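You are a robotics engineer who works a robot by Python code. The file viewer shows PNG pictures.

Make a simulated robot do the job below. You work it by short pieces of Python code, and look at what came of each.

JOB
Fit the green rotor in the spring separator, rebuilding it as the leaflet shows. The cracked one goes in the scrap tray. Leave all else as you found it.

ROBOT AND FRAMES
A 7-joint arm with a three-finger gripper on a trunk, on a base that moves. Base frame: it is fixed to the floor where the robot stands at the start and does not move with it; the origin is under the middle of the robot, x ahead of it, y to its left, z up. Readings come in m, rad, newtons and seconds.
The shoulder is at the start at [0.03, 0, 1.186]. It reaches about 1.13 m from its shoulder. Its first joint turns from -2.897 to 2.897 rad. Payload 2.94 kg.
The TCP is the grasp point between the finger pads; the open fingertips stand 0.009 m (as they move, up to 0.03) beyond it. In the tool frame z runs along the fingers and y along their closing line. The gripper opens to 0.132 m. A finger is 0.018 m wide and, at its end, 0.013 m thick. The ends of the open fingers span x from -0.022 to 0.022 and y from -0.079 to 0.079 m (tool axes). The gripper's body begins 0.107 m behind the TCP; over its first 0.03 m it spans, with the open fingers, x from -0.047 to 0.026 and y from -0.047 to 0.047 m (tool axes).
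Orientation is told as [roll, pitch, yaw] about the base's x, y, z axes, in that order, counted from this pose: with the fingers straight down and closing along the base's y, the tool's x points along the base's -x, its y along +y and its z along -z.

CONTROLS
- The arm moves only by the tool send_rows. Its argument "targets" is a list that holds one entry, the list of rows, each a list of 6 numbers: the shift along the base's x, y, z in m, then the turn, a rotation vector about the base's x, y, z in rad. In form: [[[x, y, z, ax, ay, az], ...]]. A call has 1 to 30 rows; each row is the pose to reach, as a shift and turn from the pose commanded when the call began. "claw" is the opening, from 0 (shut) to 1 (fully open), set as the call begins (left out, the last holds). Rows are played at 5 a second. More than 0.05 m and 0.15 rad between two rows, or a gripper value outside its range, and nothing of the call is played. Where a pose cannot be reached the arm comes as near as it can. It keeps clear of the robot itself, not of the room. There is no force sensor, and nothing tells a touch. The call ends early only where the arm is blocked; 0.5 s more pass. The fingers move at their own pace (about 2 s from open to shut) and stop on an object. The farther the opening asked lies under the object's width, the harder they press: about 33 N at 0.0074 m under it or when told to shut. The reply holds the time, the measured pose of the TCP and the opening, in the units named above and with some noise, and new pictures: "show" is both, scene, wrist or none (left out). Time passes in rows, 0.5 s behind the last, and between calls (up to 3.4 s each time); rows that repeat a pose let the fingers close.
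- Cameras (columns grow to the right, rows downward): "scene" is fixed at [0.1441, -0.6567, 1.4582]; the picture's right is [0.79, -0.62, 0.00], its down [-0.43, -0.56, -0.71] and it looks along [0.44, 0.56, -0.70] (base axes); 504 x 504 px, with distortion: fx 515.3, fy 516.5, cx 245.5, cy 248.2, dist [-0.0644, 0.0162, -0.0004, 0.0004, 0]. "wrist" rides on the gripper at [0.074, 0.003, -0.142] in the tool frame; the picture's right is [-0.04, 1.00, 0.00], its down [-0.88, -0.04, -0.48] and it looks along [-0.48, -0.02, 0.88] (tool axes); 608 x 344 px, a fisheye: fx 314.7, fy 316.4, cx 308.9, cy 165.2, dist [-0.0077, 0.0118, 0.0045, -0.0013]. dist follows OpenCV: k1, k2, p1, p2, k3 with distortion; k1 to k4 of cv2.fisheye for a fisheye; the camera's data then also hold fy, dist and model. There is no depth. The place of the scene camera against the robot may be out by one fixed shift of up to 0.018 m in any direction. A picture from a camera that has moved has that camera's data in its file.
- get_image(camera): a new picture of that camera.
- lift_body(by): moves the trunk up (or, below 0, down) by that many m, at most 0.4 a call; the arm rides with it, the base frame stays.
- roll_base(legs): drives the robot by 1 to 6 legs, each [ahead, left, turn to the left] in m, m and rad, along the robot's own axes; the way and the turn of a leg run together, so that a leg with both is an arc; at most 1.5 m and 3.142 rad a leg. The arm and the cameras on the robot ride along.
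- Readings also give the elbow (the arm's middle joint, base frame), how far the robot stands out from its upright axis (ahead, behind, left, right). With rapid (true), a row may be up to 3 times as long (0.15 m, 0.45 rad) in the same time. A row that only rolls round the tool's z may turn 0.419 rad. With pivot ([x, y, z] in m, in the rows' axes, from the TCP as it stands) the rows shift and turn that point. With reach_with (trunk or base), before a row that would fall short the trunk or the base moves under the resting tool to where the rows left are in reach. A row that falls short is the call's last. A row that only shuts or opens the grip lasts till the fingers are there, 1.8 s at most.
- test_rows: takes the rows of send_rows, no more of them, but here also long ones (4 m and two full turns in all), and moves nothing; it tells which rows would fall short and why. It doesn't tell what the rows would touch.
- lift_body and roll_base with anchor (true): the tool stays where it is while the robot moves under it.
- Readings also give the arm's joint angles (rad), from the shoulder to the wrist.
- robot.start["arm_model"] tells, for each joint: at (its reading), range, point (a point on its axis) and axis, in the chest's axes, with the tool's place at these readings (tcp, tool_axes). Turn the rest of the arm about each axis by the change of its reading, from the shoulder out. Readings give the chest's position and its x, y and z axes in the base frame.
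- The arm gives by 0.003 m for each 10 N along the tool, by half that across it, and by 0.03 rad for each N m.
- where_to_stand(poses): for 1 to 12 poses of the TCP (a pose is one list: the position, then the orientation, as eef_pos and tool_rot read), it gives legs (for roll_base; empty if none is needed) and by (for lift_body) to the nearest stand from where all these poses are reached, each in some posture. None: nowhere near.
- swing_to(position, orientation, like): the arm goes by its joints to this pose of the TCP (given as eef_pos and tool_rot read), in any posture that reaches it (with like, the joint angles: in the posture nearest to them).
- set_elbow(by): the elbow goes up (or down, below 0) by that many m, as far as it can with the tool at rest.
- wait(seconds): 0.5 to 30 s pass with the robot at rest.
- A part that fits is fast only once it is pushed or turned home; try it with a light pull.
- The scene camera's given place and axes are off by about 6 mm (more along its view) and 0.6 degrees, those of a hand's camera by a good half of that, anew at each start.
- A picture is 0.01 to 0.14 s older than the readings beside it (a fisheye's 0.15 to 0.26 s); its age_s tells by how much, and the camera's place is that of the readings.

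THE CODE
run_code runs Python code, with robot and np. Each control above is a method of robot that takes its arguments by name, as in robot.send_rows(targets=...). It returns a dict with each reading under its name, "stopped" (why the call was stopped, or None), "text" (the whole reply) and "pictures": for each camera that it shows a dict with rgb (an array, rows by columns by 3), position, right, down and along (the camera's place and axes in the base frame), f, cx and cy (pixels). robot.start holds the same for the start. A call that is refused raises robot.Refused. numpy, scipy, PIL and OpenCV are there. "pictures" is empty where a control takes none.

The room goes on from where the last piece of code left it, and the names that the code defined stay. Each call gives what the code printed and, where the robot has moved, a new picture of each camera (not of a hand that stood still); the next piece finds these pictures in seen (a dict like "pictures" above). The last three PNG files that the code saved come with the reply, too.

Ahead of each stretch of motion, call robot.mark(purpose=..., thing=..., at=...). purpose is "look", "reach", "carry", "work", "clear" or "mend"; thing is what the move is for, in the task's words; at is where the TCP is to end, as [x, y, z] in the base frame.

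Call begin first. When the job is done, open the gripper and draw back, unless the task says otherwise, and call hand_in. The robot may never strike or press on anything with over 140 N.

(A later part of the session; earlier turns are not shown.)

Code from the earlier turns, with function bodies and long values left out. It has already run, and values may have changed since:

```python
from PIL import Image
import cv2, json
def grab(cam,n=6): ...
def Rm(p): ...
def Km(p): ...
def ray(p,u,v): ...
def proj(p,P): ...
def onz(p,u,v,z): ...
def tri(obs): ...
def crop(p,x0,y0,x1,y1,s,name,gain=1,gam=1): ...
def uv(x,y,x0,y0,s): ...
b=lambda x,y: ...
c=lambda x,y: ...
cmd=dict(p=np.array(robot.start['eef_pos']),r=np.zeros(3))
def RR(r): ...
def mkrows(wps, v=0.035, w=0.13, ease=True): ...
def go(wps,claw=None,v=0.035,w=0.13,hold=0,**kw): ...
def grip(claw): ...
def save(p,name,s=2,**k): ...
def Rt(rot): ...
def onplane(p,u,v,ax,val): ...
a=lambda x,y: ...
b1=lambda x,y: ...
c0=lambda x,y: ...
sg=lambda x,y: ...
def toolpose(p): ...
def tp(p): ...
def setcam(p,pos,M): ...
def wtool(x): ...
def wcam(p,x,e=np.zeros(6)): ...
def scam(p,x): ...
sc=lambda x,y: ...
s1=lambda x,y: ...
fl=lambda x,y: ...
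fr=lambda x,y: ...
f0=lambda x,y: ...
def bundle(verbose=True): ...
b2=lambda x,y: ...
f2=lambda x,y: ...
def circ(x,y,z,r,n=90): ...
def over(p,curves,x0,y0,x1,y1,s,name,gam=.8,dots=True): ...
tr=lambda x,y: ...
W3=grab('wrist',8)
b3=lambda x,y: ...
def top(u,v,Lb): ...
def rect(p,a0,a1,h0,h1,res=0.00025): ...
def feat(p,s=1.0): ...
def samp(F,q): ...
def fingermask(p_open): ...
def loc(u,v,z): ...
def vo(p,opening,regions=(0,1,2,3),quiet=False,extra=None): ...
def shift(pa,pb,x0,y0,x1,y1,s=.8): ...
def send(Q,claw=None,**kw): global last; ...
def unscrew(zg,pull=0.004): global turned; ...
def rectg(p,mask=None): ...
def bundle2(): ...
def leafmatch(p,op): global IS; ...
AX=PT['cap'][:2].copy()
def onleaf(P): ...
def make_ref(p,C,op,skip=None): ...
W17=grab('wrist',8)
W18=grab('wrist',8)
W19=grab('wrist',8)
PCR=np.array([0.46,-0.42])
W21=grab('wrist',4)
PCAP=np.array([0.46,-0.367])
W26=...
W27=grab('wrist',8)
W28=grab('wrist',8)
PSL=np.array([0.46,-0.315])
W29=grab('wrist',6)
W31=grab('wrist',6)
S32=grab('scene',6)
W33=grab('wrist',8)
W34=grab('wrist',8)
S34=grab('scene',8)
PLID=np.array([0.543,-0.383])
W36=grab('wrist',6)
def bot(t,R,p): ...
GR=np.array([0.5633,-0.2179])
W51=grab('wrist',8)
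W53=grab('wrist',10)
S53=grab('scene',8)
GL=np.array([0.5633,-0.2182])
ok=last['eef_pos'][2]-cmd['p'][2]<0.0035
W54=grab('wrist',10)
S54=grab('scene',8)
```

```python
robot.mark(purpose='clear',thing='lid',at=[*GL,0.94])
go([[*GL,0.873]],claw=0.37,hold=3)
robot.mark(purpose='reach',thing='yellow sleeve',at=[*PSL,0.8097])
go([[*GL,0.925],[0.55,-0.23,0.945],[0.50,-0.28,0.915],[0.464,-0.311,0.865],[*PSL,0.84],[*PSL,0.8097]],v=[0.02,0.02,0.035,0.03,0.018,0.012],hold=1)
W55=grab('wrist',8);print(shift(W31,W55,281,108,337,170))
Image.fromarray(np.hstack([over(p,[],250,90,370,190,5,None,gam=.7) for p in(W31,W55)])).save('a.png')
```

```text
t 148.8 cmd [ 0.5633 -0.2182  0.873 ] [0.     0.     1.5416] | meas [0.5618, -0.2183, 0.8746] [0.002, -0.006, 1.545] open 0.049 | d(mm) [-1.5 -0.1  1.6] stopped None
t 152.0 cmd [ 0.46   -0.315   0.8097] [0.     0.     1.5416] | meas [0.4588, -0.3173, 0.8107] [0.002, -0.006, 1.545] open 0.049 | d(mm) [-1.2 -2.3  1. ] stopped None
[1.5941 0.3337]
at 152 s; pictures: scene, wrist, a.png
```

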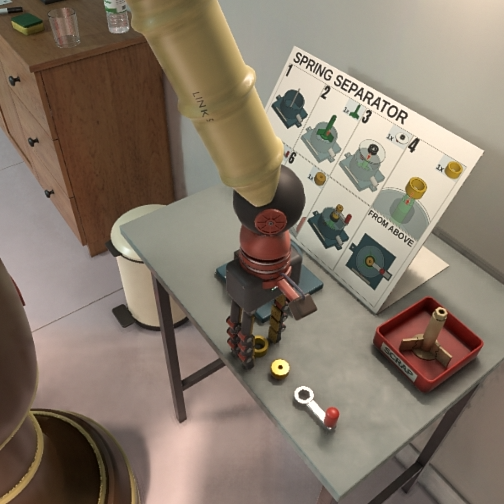

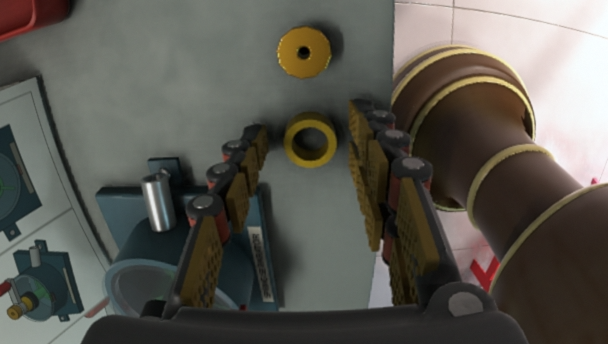

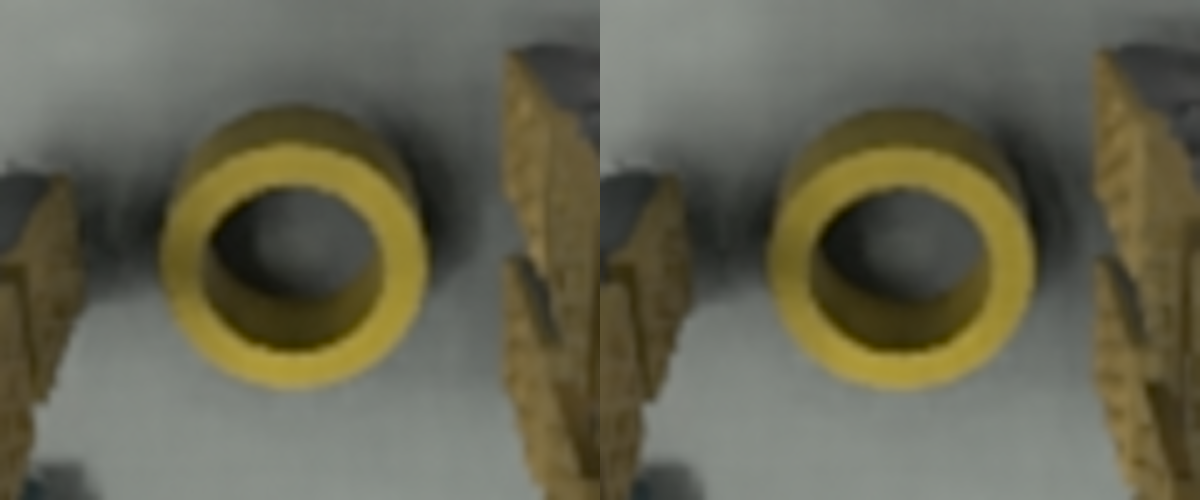

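```python
grip(0.18)
assert 0.027<last['opening']<0.031
robot.mark(purpose='carry',thing='yellow sleeve',at=[*GL,0.8865])
go([[*PSL,0.83],[0.468,-0.307,0.885],[0.52,-0.258,0.94],[0.558,-0.223,0.946],[*GL,0.94],[*GL,0.931]],v=[0.012,0.028,0.03,0.025,0.008,0.006],hold=1)
W56=grab('wrist',10);S56=grab('scene',6);t,R,C=vo(W56,.029,(0,1));vo(W28,.029,(0,1));vo(W29,.029,(0,1))
print(shift(W29,W56,281,150,337,172),shift(W29,W56,281,118,337,172))
Image.fromarray(np.hstack([over(p,[],260,85,360,195,6,None,gam=.7) for p in(W29,W56)])).save('a.png')
```

```text
t 153.4 cmd [ 0.46   -0.315   0.8097] [0.     0.     1.5416] | meas [0.4585, -0.3146, 0.8107] [-0.001, 0.0, 1.544] open 0.029 | d(mm) [-1.5  0.4  1. ] stopped None
t 156.4 cmd [ 0.5633 -0.2182  0.931 ] [0.     0.     1.5416] | meas [0.5641, -0.2185, 0.932] [-0.001, -0.002, 1.544] open 0.029 | d(mm) [ 0.8 -0.3  1. ] stopped None
VO tcp [ 0.5625 -0.219   0.9327] rpy [-0.0062 -0.0005  1.5449] tip [ 0.5627 -0.219   0.9087] e [-0.6327  0.4829  1.8726 -0.7079 -2.3616 -1.6887] cost 0.011
VO tcp [ 0.562  -0.2182  0.888 ] rpy [ 0.0017 -0.001   1.5408] tip [ 0.562  -0.2182  0.864 ] e [ 0.6636  0.7545 -0.3358 -0.8609 -3.4155 -0.6277] cost 0.0248
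VO tcp [ 0.5611 -0.2186  0.9386] rpy [ 0.0002 -0.0008  1.5413] tip [ 0.5611 -0.2186  0.9146] e [ 0.2426 -0.247  -1.8449 -1.8716 -4.4162  0.5218] cost 0.0131
[ 0.     -0.7475] [-0.019  -0.6921]
at 156 s; pictures: scene, wrist, a.png
```

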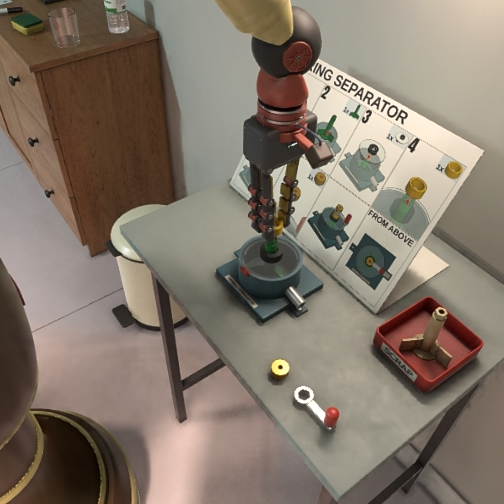

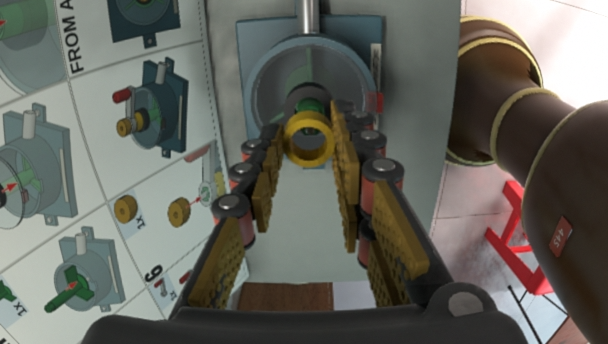

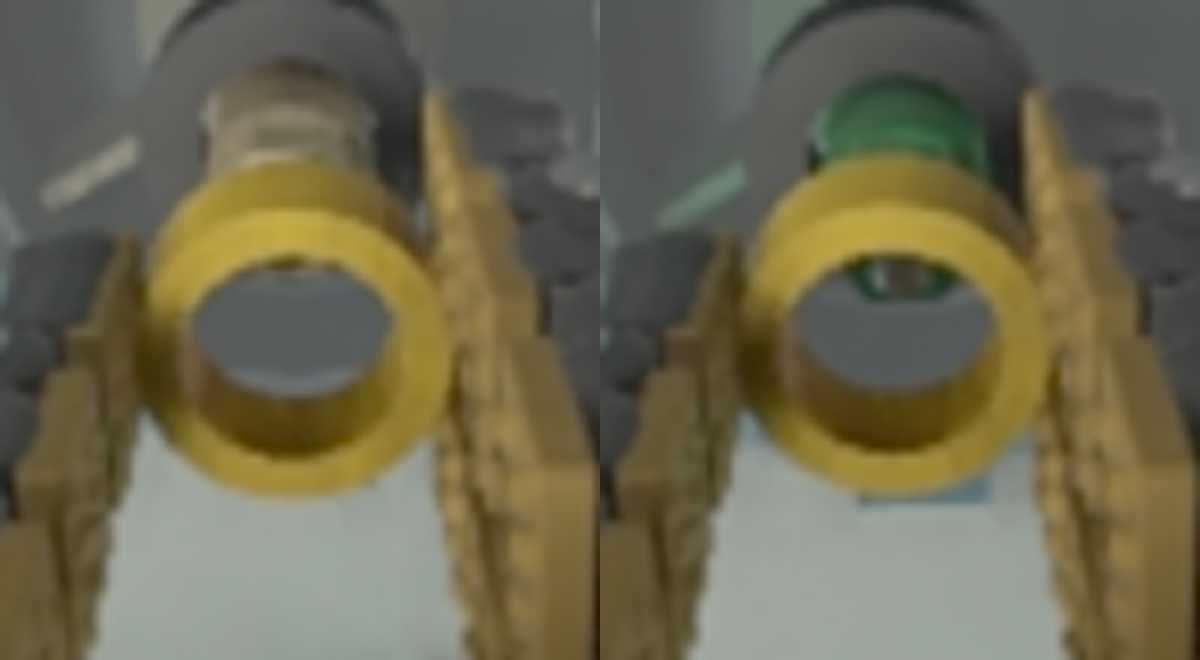

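```python
GS=np.array([0.5630,-0.2176])
robot.mark(purpose='work',thing='yellow sleeve',at=[*GS,0.8855])
go([[*GS,0.918],[*GS,0.897]],v=[0.007,0.0045])
ok=last['eef_pos'][2]-cmd['p'][2]<0.0035
if ok: go([[*GS,0.8855]],v=0.004,hold=1)
W57=grab('wrist',10);S57=grab('scene',8);t,R,C=vo(W57,.029,(0,1))
Image.fromarray(np.hstack([over(p,[],260,85,360,195,6,None,gam=.7) for p in(W28,W57)])).save('a.png')
```

```text
t 158.2 cmd [ 0.563  -0.2176  0.897 ] [0.     0.     1.5416] | meas [0.5625, -0.2188, 0.898] [-0.001, -0.002, 1.544] open 0.029 | d(mm) [-0.5 -1.2  1. ] stopped None
t 159.0 cmd [ 0.563  -0.2176  0.8855] [0.     0.     1.5416] | meas [0.5621, -0.2192, 0.8895] [-0.001, -0.002, 1.544] open 0.029 | d(mm) [-0.9 -1.6  4. ] stopped None
VO tcp [ 0.5622 -0.2179  0.8888] rpy [-0.0039 -0.0004  1.5449] tip [ 0.5623 -0.2179  0.8648] e [-0.2049 -0.6592 -0.4684 -0.2766 -3.533  -0.6989] cost 0.0245
at 159 s; pictures: scene, wrist, a.png
```

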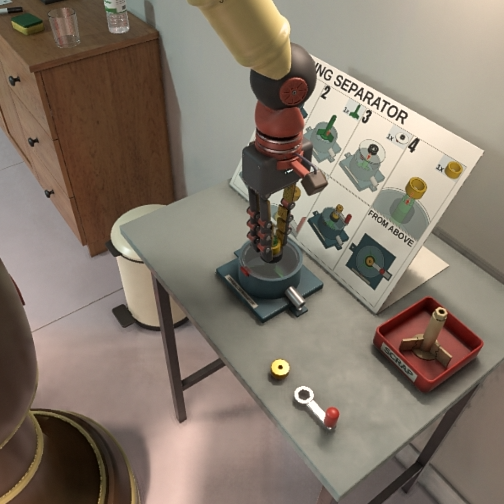

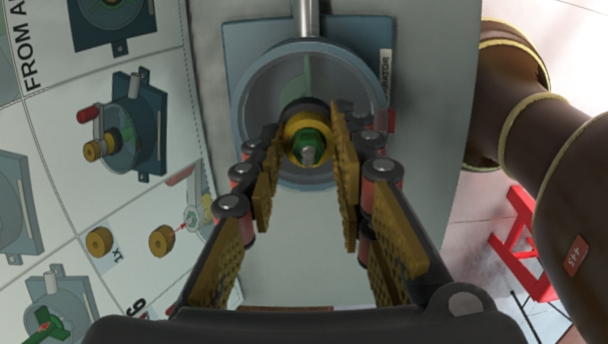

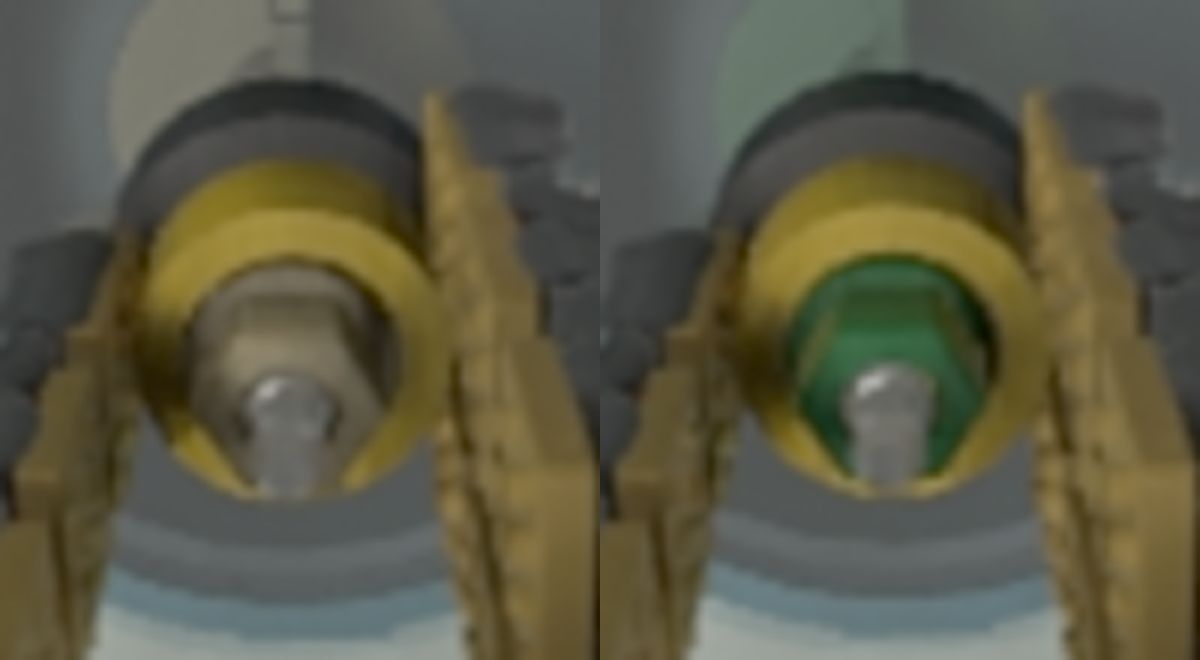

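```python
robot.mark(purpose='clear',thing='yellow sleeve',at=[*GS,0.94])
go([[*GS,0.888]],claw=0.33,hold=3)
W58=grab('wrist',12);t58,R58,C58=vo(W58,.0435,(0,1));t27,R27,C27=vo(W27,.0453,(0,1))
robot.mark(purpose='reach',thing='crank',at=[*PCR,0.809])
go([[*GS,0.928],[0.552,-0.233,0.946],[0.505,-0.33,0.925],[0.465,-0.41,0.872],[*PCR,0.845],[*PCR,0.809]],v=[0.02,0.02,0.035,0.035,0.018,0.012],hold=1)
W59=grab('wrist',10);print(shift(W21,W59,285,118,335,168),shift(W21,W59,282,26,330,72))
Image.fromarray(np.hstack([over(p,[],260,20,360,185,6,None,gam=.7) for p in(W21,W59)])).save('a.png')
def ortho(C,z,half,res,cx=None):
    cx=AX if cx is None else cx
    xx,yy=np.meshgrid(np.arange(-half,half,res),np.arange(-half,half,res))
    P=np.c_[cx[0]-xx.ravel(),cx[1]+yy.ravel(),z+0*xx.ravel()];q=proj(C,P).astype('float32')
    A=cv2.remap(np.asarray(C['rgb'],'float32'),q[:,0].reshape(xx.shape),q[:,1].reshape(xx.shape),cv2.INTER_CUBIC)
    return np.ascontiguousarray((255*np.clip(A/255,0,1)**.7).astype('uint8'))
def cross(A):
    n=A.shape[0]//2;A=A.copy();A[n,::6]=(0,255,255);A[::6,n]=(0,255,255);return A
Image.fromarray(np.hstack([cross(ortho(c_,.8824,.016,.00005)) for c_ in(C27,C58)])).save('b.png')
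Image.fromarray(np.hstack([cross(ortho(c_,.819,.048,.00015)) for c_ in(C27,C58)])).save('c.png')
```

```text
t 160.0 cmd [ 0.563  -0.2176  0.888 ] [0.     0.     1.5416] | meas [0.5618, -0.2189, 0.8894] [0.001, -0.002, 1.544] open 0.0428 | d(mm) [-1.2 -1.3  1.4] stopped None
VO tcp [ 0.5623 -0.2179  0.888 ] rpy [-0.0016 -0.0018  1.545 ] tip [ 0.5623 -0.2178  0.864 ] e [ 0.1545 -0.958  -1.2062  0.2768 -2.4026 -0.47  ] cost 0.032
VO tcp [ 0.5623 -0.2184  0.8873] rpy [0.0018 0.0002 1.5405] tip [ 0.5622 -0.2184  0.8633] e [ 0.5289  0.7958 -0.3697 -0.4719 -1.8115 -0.9619] cost 0.0336
t 163.4 cmd [ 0.46  -0.42   0.809] [0.     0.     1.5416] | meas [0.4592, -0.421, 0.81] [0.0, -0.003, 1.544] open 0.0429 | d(mm) [-0.8 -1.   1. ] stopped None
[ 0.1945 -0.2896] [0.7442 0.1674]
at 163 s; pictures: scene, wrist, a.png, b.png, c.png
```

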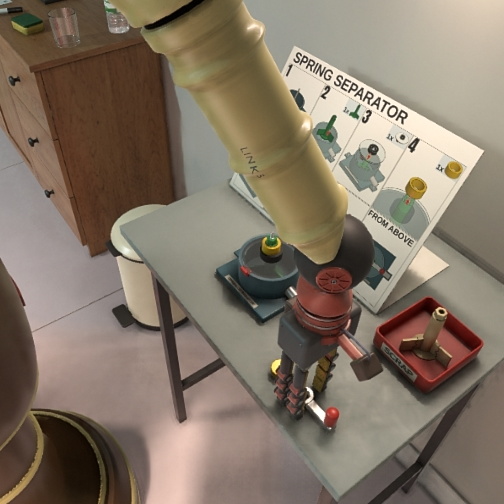

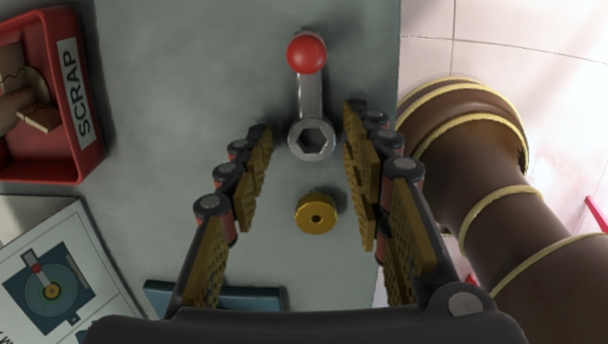

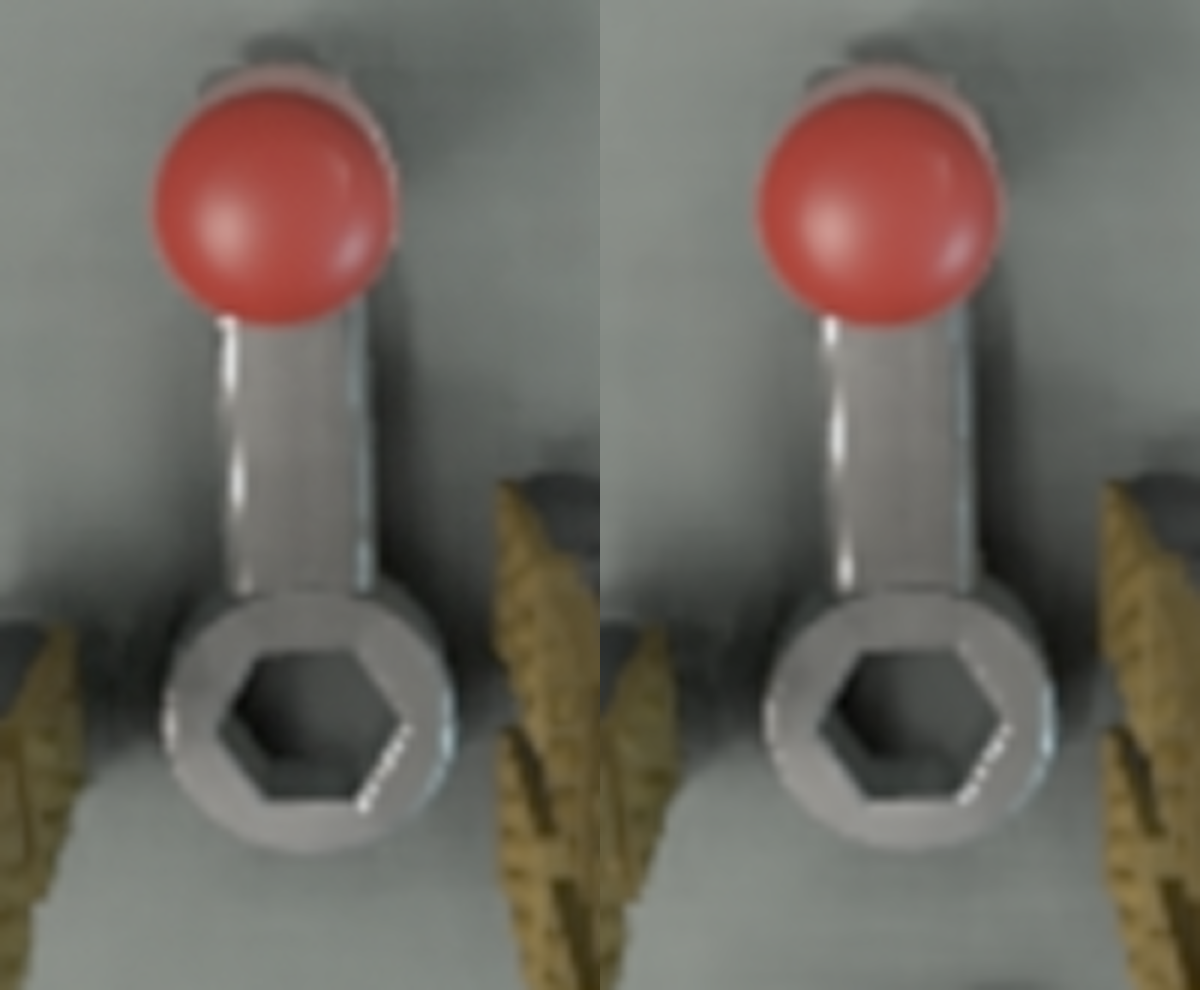

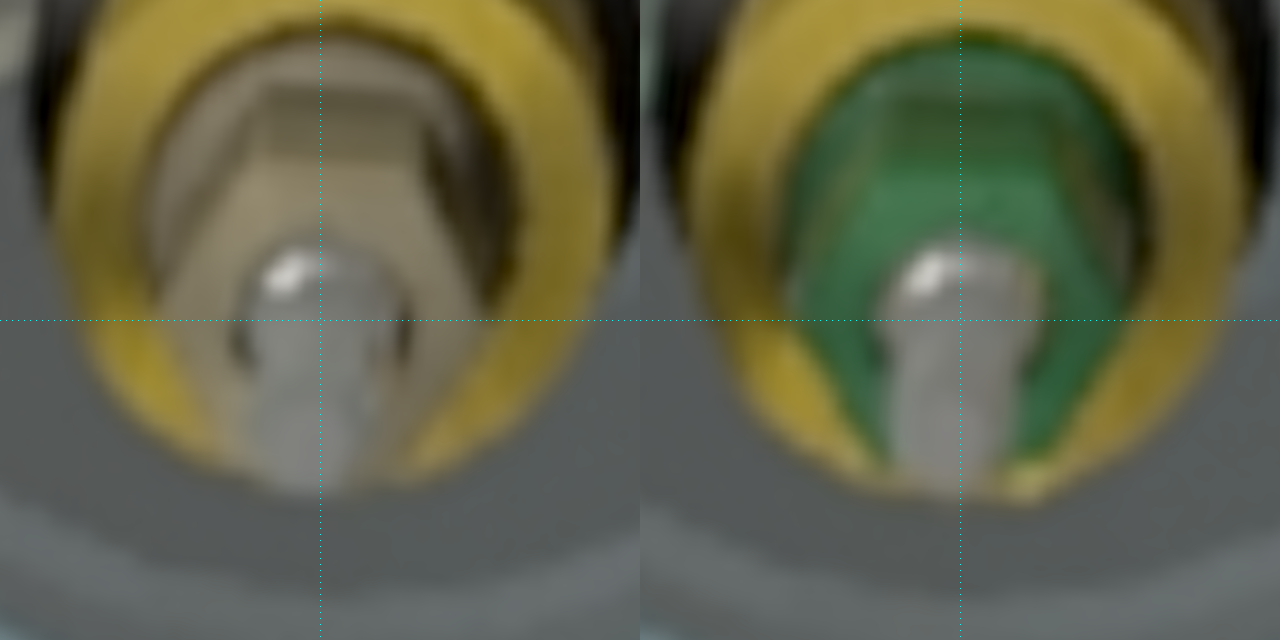

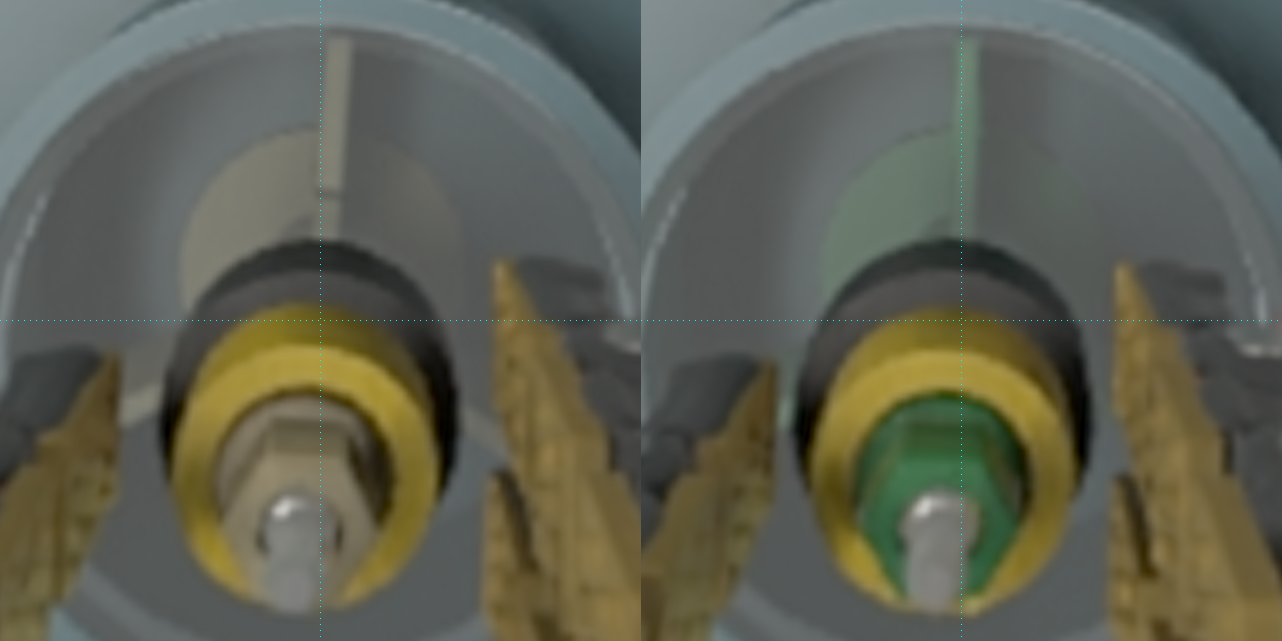

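```python
grip(0.165)
W60=grab('wrist',8)
assert 0.024<last['opening']<0.029
GC=np.array([0.5630,-0.2180])
robot.mark(purpose='carry',thing='crank',at=[*GC,0.901])
go([[*PCR,0.83],[0.467,-0.405,0.885],[0.515,-0.31,0.94],[0.557,-0.229,0.947],[*GC,0.94],[*GC,0.931]],v=[0.012,0.028,0.035,0.03,0.009,0.006],hold=1)
W61=grab('wrist',10);S61=grab('scene',6);t61,R61,C61=vo(W61,.0262,(0,1))
Image.fromarray(np.hstack([over(p,[],270,20,350,185,6,None,gam=.7) for p in(W19,W60,W61)])).save('a.png')
zt_=t61[2]-(0.8103-0.7794-0.011);print(zt_)
Image.fromarray(np.hstack([cross(ortho(C61,zt_,.02,.00006)),cross(ortho(C61,zt_,.07,.00021))[:667]])).save('b.png')
```

```text
t 165.0 cmd [ 0.46  -0.42   0.809] [0.     0.     1.5416] | meas [0.4586, -0.4206, 0.81] [0.002, -0.003, 1.544] open 0.0266 | d(mm) [-1.4 -0.6  1. ] stopped None
t 168.4 cmd [ 0.563 -0.218  0.931] [0.     0.     1.5416] | meas [0.5623, -0.2189, 0.932] [0.002, -0.005, 1.544] open 0.0266 | d(mm) [-0.7 -0.9  1. ] stopped None
VO tcp [ 0.5621 -0.2187  0.9325] rpy [-0.0014 -0.0038  1.5452] tip [ 0.5621 -0.2186  0.9085] e [-0.8587  0.0274  0.4432  0.972  -2.4088 -1.3789] cost 0.0156
0.9126474950733987
at 168 s; pictures: scene, wrist, a.png, b.png
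```

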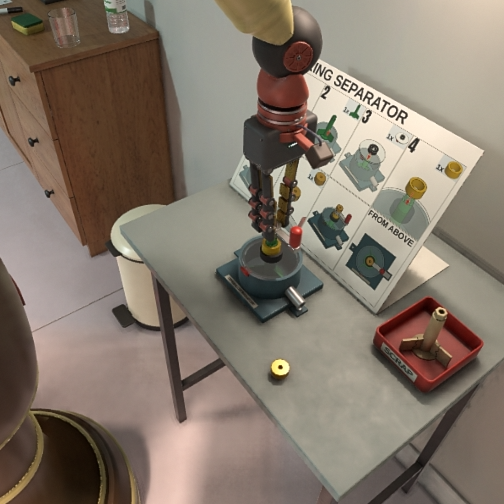

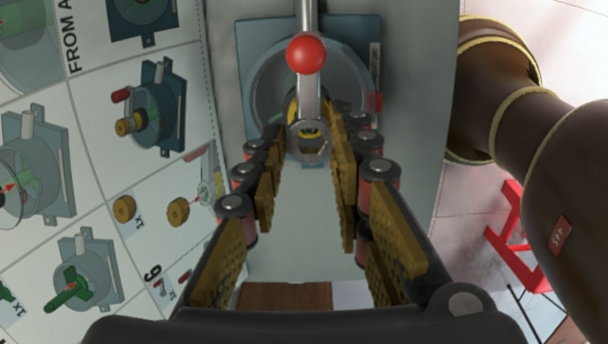

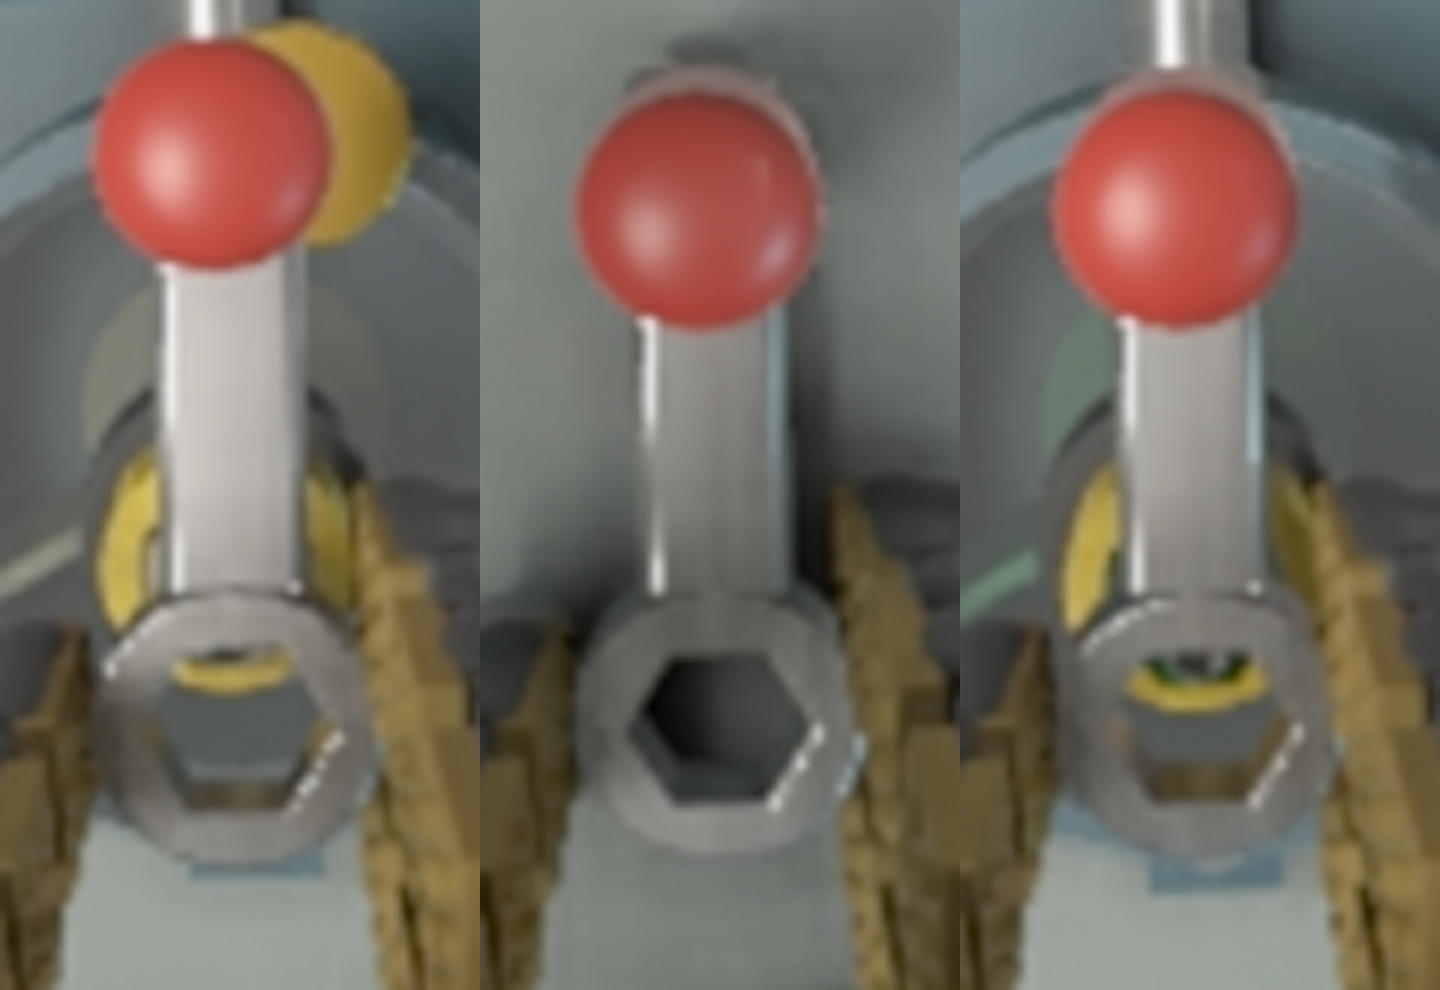

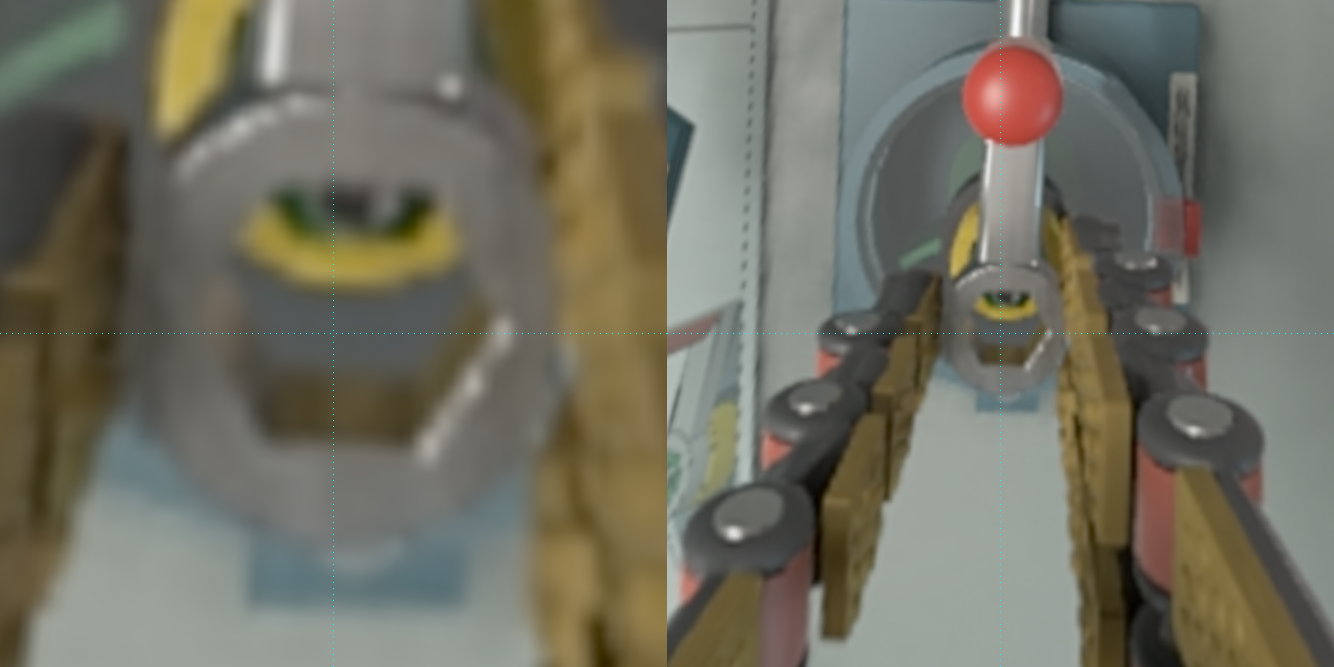

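```python
GC=np.array([0.5637,-0.2171])
robot.mark(purpose='work',thing='crank',at=[*GC,0.900])
go([[*GC,0.925],[*GC,0.914]],v=0.005,hold=1)
W62=grab('wrist',12);t62,R62,C62=vo(W62,.0266,(0,1))
Image.fromarray(np.hstack([cross(ortho(C62,t62[2]-.020,.018,.00006)),cross(ortho(C62,.8824,.018,.00006))])).save('b.png')
```

```text
t 169.6 cmd [ 0.5637 -0.2171  0.914 ] [0.     0.     1.5416] | meas [0.5631, -0.2181, 0.9155] [0.002, -0.005, 1.544] open 0.0266 | d(mm) [-0.6 -1.   1.5] stopped None
VO tcp [ 0.5628 -0.218   0.9154] rpy [-0.001  -0.0036  1.5453] tip [ 0.5628 -0.2179  0.8914] e [-0.8817  1.0433  0.9162 -1.3366 -2.7873  0.4599] cost 0.0162
at 170 s; pictures: scene, wrist, b.png
```

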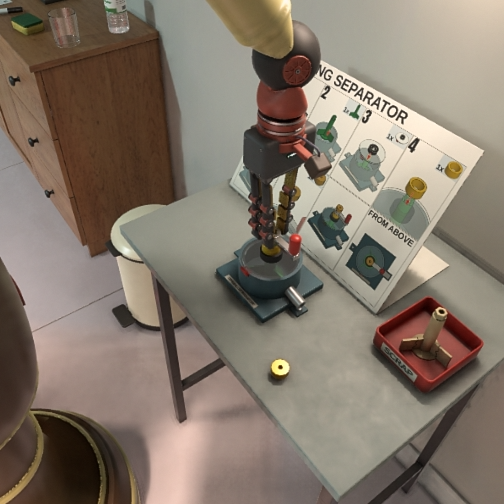

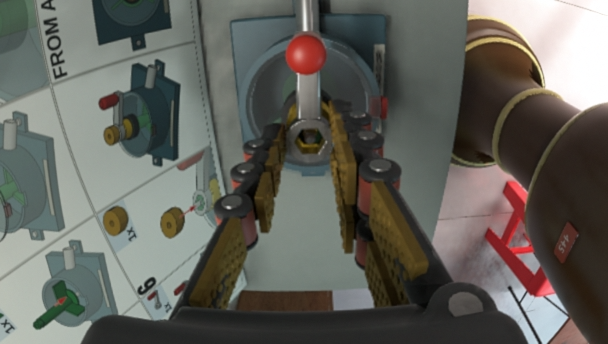

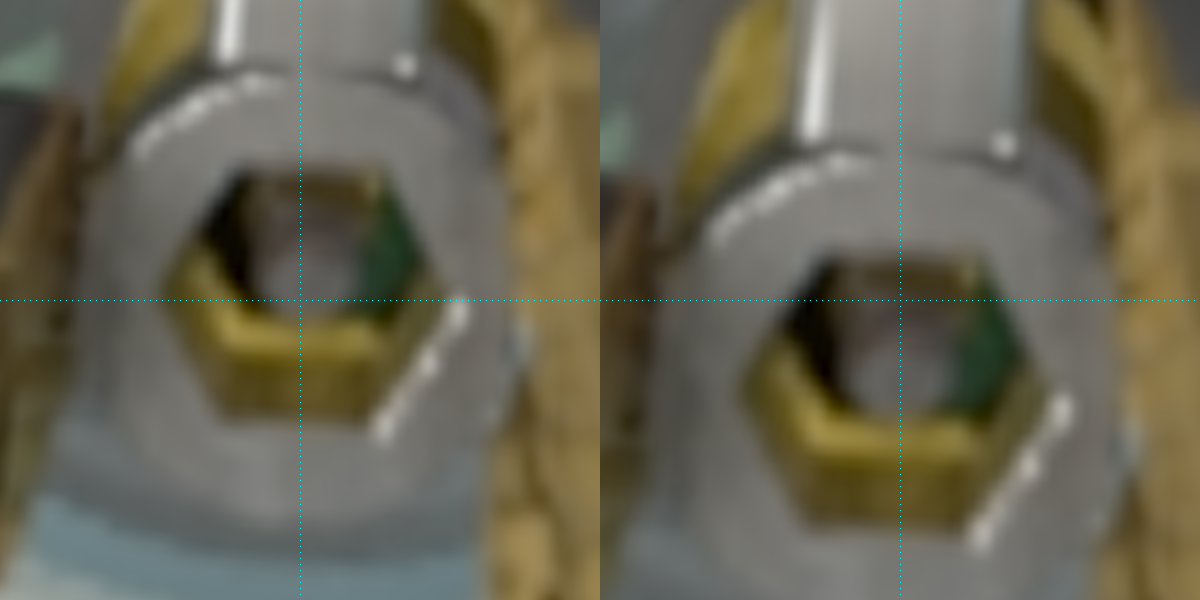

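```python
go([[*GC,0.8995]],v=0.003,hold=1)
W63=grab('wrist',12);t,R,C=vo(W63,.0266,(0,1));S63=grab('scene',6)
Image.fromarray(np.hstack([over(p,[],270,20,350,185,6,None,gam=.7) for p in(W18,W63)])).save('a.png')
```

```text
t 171.1 cmd [ 0.5637 -0.2171  0.8995] [0.     0.     1.5416] | meas [0.5626, -0.2163, 0.903] [0.002, -0.001, 1.544] open 0.0266 | d(mm) [-1.1  0.8  3.5] stopped None
VO tcp [ 0.5626 -0.2178  0.9041] rpy [-0.0019 -0.0017  1.5454] tip [ 0.5627 -0.2178  0.8801] e [-0.0964 -0.2941 -0.9979 -0.9381 -2.7648 -0.4907] cost 0.0204
at 171 s; pictures: scene, wrist, a.png
```

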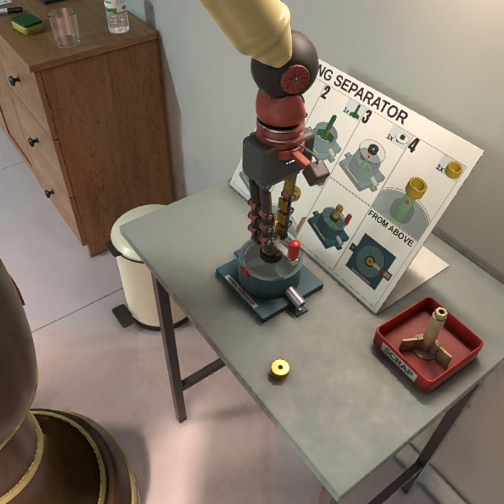

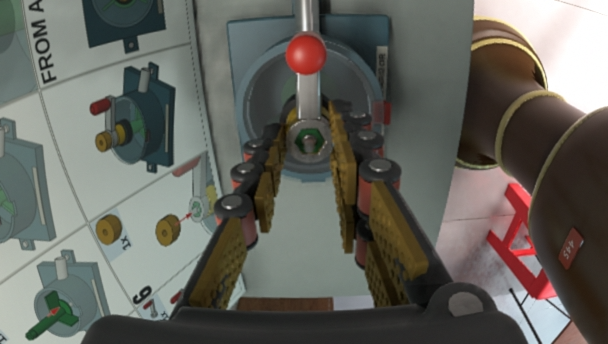

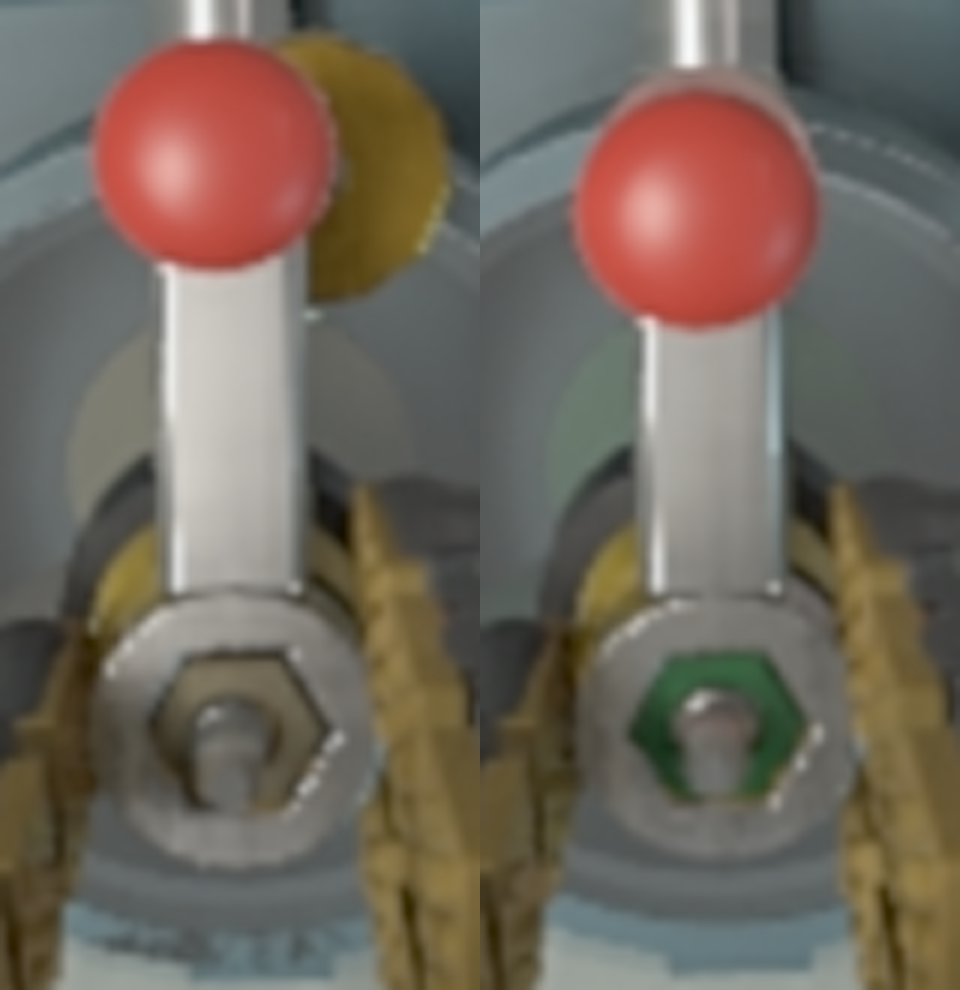

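```python
robot.mark(purpose='clear',thing='crank',at=[*GC,0.95])
go([[*GC,0.9025]],claw=0.32,hold=3)
W64=grab('wrist',10);t64,R64,C64=vo(W64,.042,(0,1))
robot.mark(purpose='reach',thing='cap',at=[*PCAP,0.8092])
go([[*GC,0.935],[0.555,-0.22,0.955],[0.505,-0.26,0.95],[0.468,-0.345,0.885],[*PCAP,0.845],[*PCAP,0.8092]],v=[0.018,0.02,0.03,0.035,0.022,0.012],hold=1)
W65=grab('wrist',10);S65=grab('scene',6);print(shift(W26,W65,283,113,335,168))
Image.fromarray(np.hstack([over(p,[],260,100,360,185,6,None,gam=.7) for p in(W26,W65)])).save('a.png')
Image.fromarray(np.hstack([over(p,[],270,20,350,185,6,None,gam=.7) for p in(W17,W64)])).save('b.png')
```

```text
t 172.0 cmd [ 0.5637 -0.2171  0.9025] [0.     0.     1.5416] | meas [0.5627, -0.2178, 0.9033] [0.002, -0.003, 1.544] open 0.0419 | d(mm) [-1.  -0.7  0.8] stopped None
VO tcp [ 0.5623 -0.2172  0.9031] rpy [ 0.     -0.0022  1.5455] tip [ 0.5623 -0.2172  0.8791] e [-0.0257 -0.8835  0.3523 -1.112  -2.1568  0.996 ] cost 0.0251
t 175.3 cmd [ 0.46   -0.367   0.8092] [0.     0.     1.5416] | meas [0.4591, -0.3678, 0.8092] [0.002, -0.003, 1.544] open 0.0416 | d(mm) [-0.9 -0.8  0. ] stopped None
[ 2.133  -0.6459]
at 175 s; pictures: scene, wrist, a.png, b.png
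```

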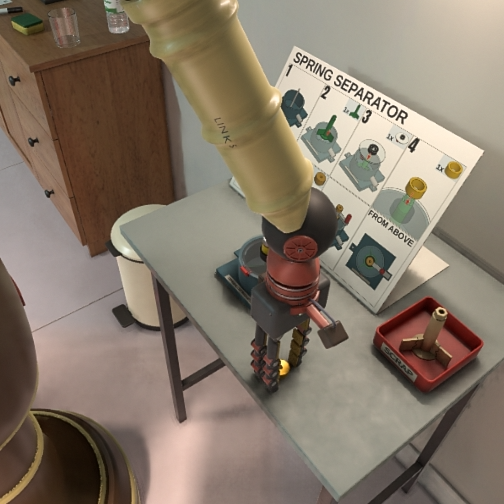

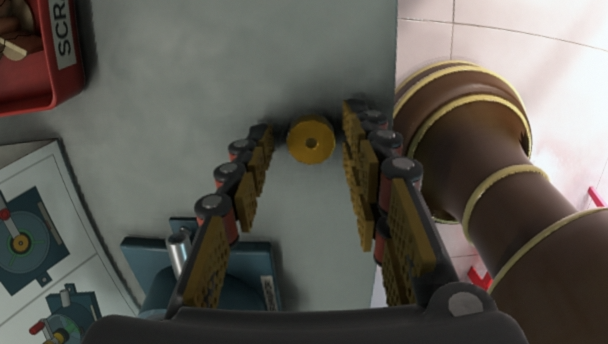

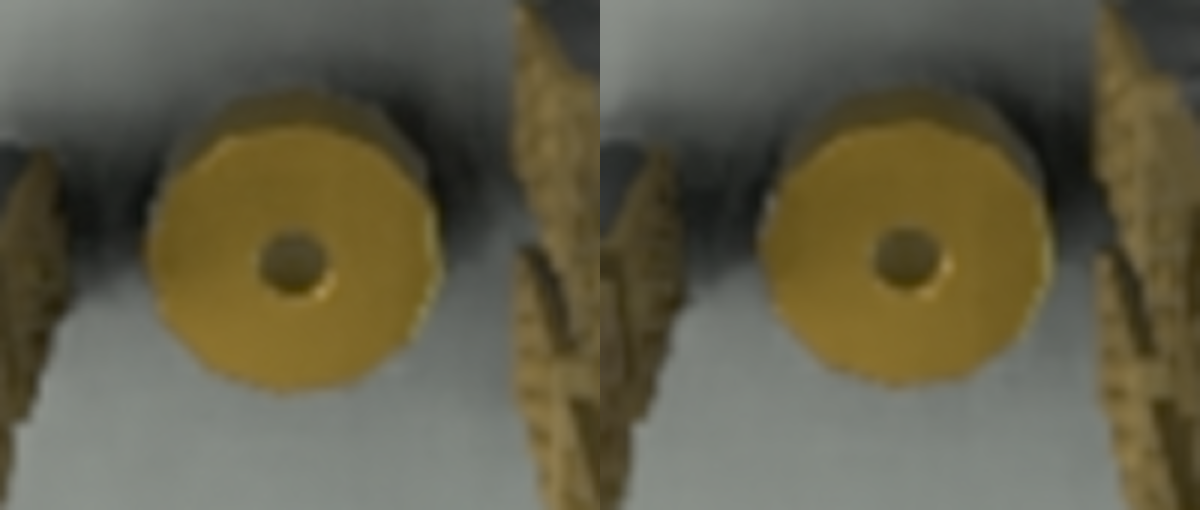

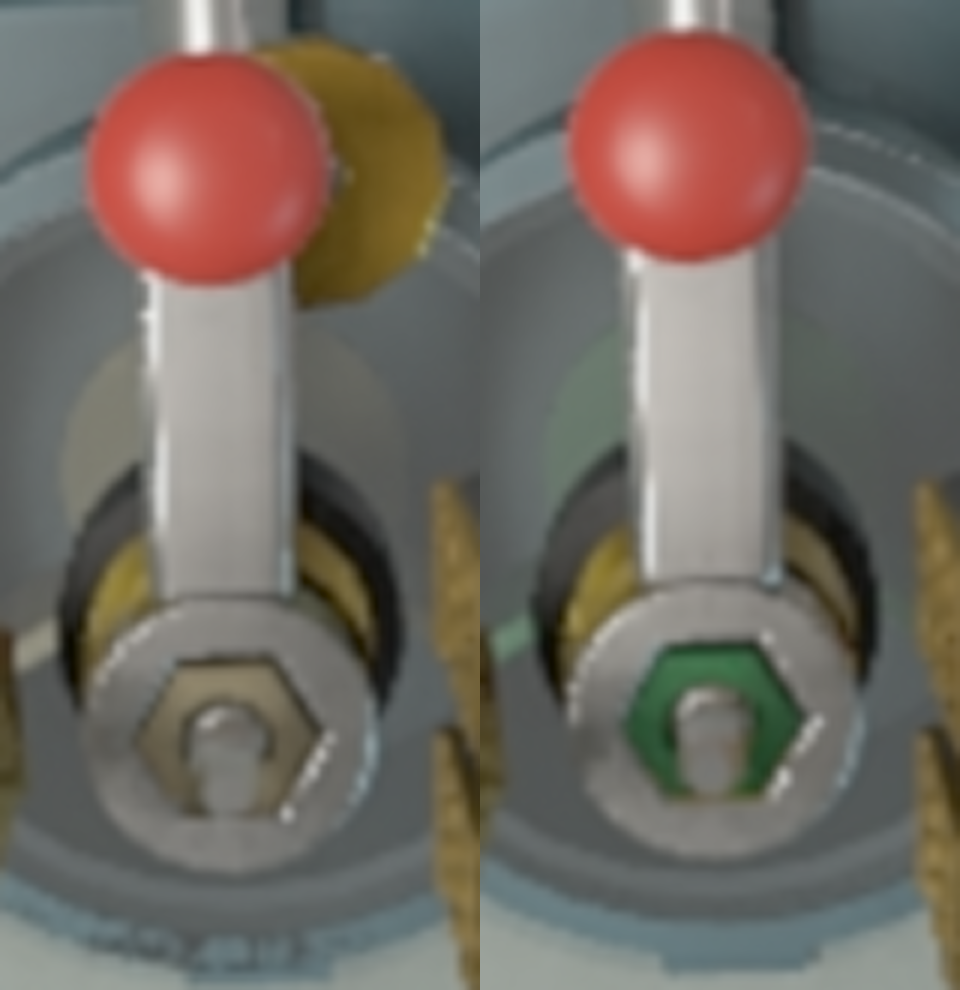

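```python
PC2=PCAP+[-0.001,-0.001]
go([[*PC2,0.8092]],claw=0.15,hold=4)
W66=grab('wrist',8)
assert 0.024<last['opening']<0.029
GK=np.array([0.5633,-0.2178])
robot.mark(purpose='carry',thing='cap',at=[*GK,0.917])
go([[*PC2,0.83],[0.465,-0.35,0.89],[0.50,-0.265,0.95],[0.55,-0.221,0.952],[*GK,0.943],[*GK,0.932]],v=[0.012,0.028,0.035,0.025,0.01,0.006],hold=2)
W67=grab('wrist',12);S67=grab('scene',8);t67,R67,C67=vo(W67,.0266,(0,1))
Image.fromarray(np.hstack([over(p,[],270,100,350,185,6,None,gam=.7) for p in(W3,W66,W67)])).save('a.png')
Image.fromarray(np.hstack([cross(ortho(C67,t67[2]-.0170,.018,.00006)),cross(ortho(C64,.8935,.018,.00006))])).save('b.png')
crop(S67,240,195,310,270,12,'c.png',gam=.8)
```

```text
t 177.0 cmd [ 0.459  -0.368   0.8092] [0.     0.     1.5416] | meas [0.4581, -0.3685, 0.809] [-0.001, -0.001, 1.544] open 0.0266 | d(mm) [-0.9 -0.5 -0.2] stopped None
t 180.5 cmd [ 0.5633 -0.2178  0.932 ] [0.     0.     1.5416] | meas [0.5619, -0.2183, 0.9316] [-0.001, -0.001, 1.544] open 0.0266 | d(mm) [-1.4 -0.5 -0.4] stopped None
VO tcp [ 0.5621 -0.2182  0.9321] rpy [-0.0048 -0.0007  1.5458] tip [ 0.5622 -0.2181  0.9081] e [-0.316  -1.039   0.2478 -1.4503 -3.6974  0.6092] cost 0.0075
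at 181 s; pictures: scene, wrist, a.png, b.png, c.png
```

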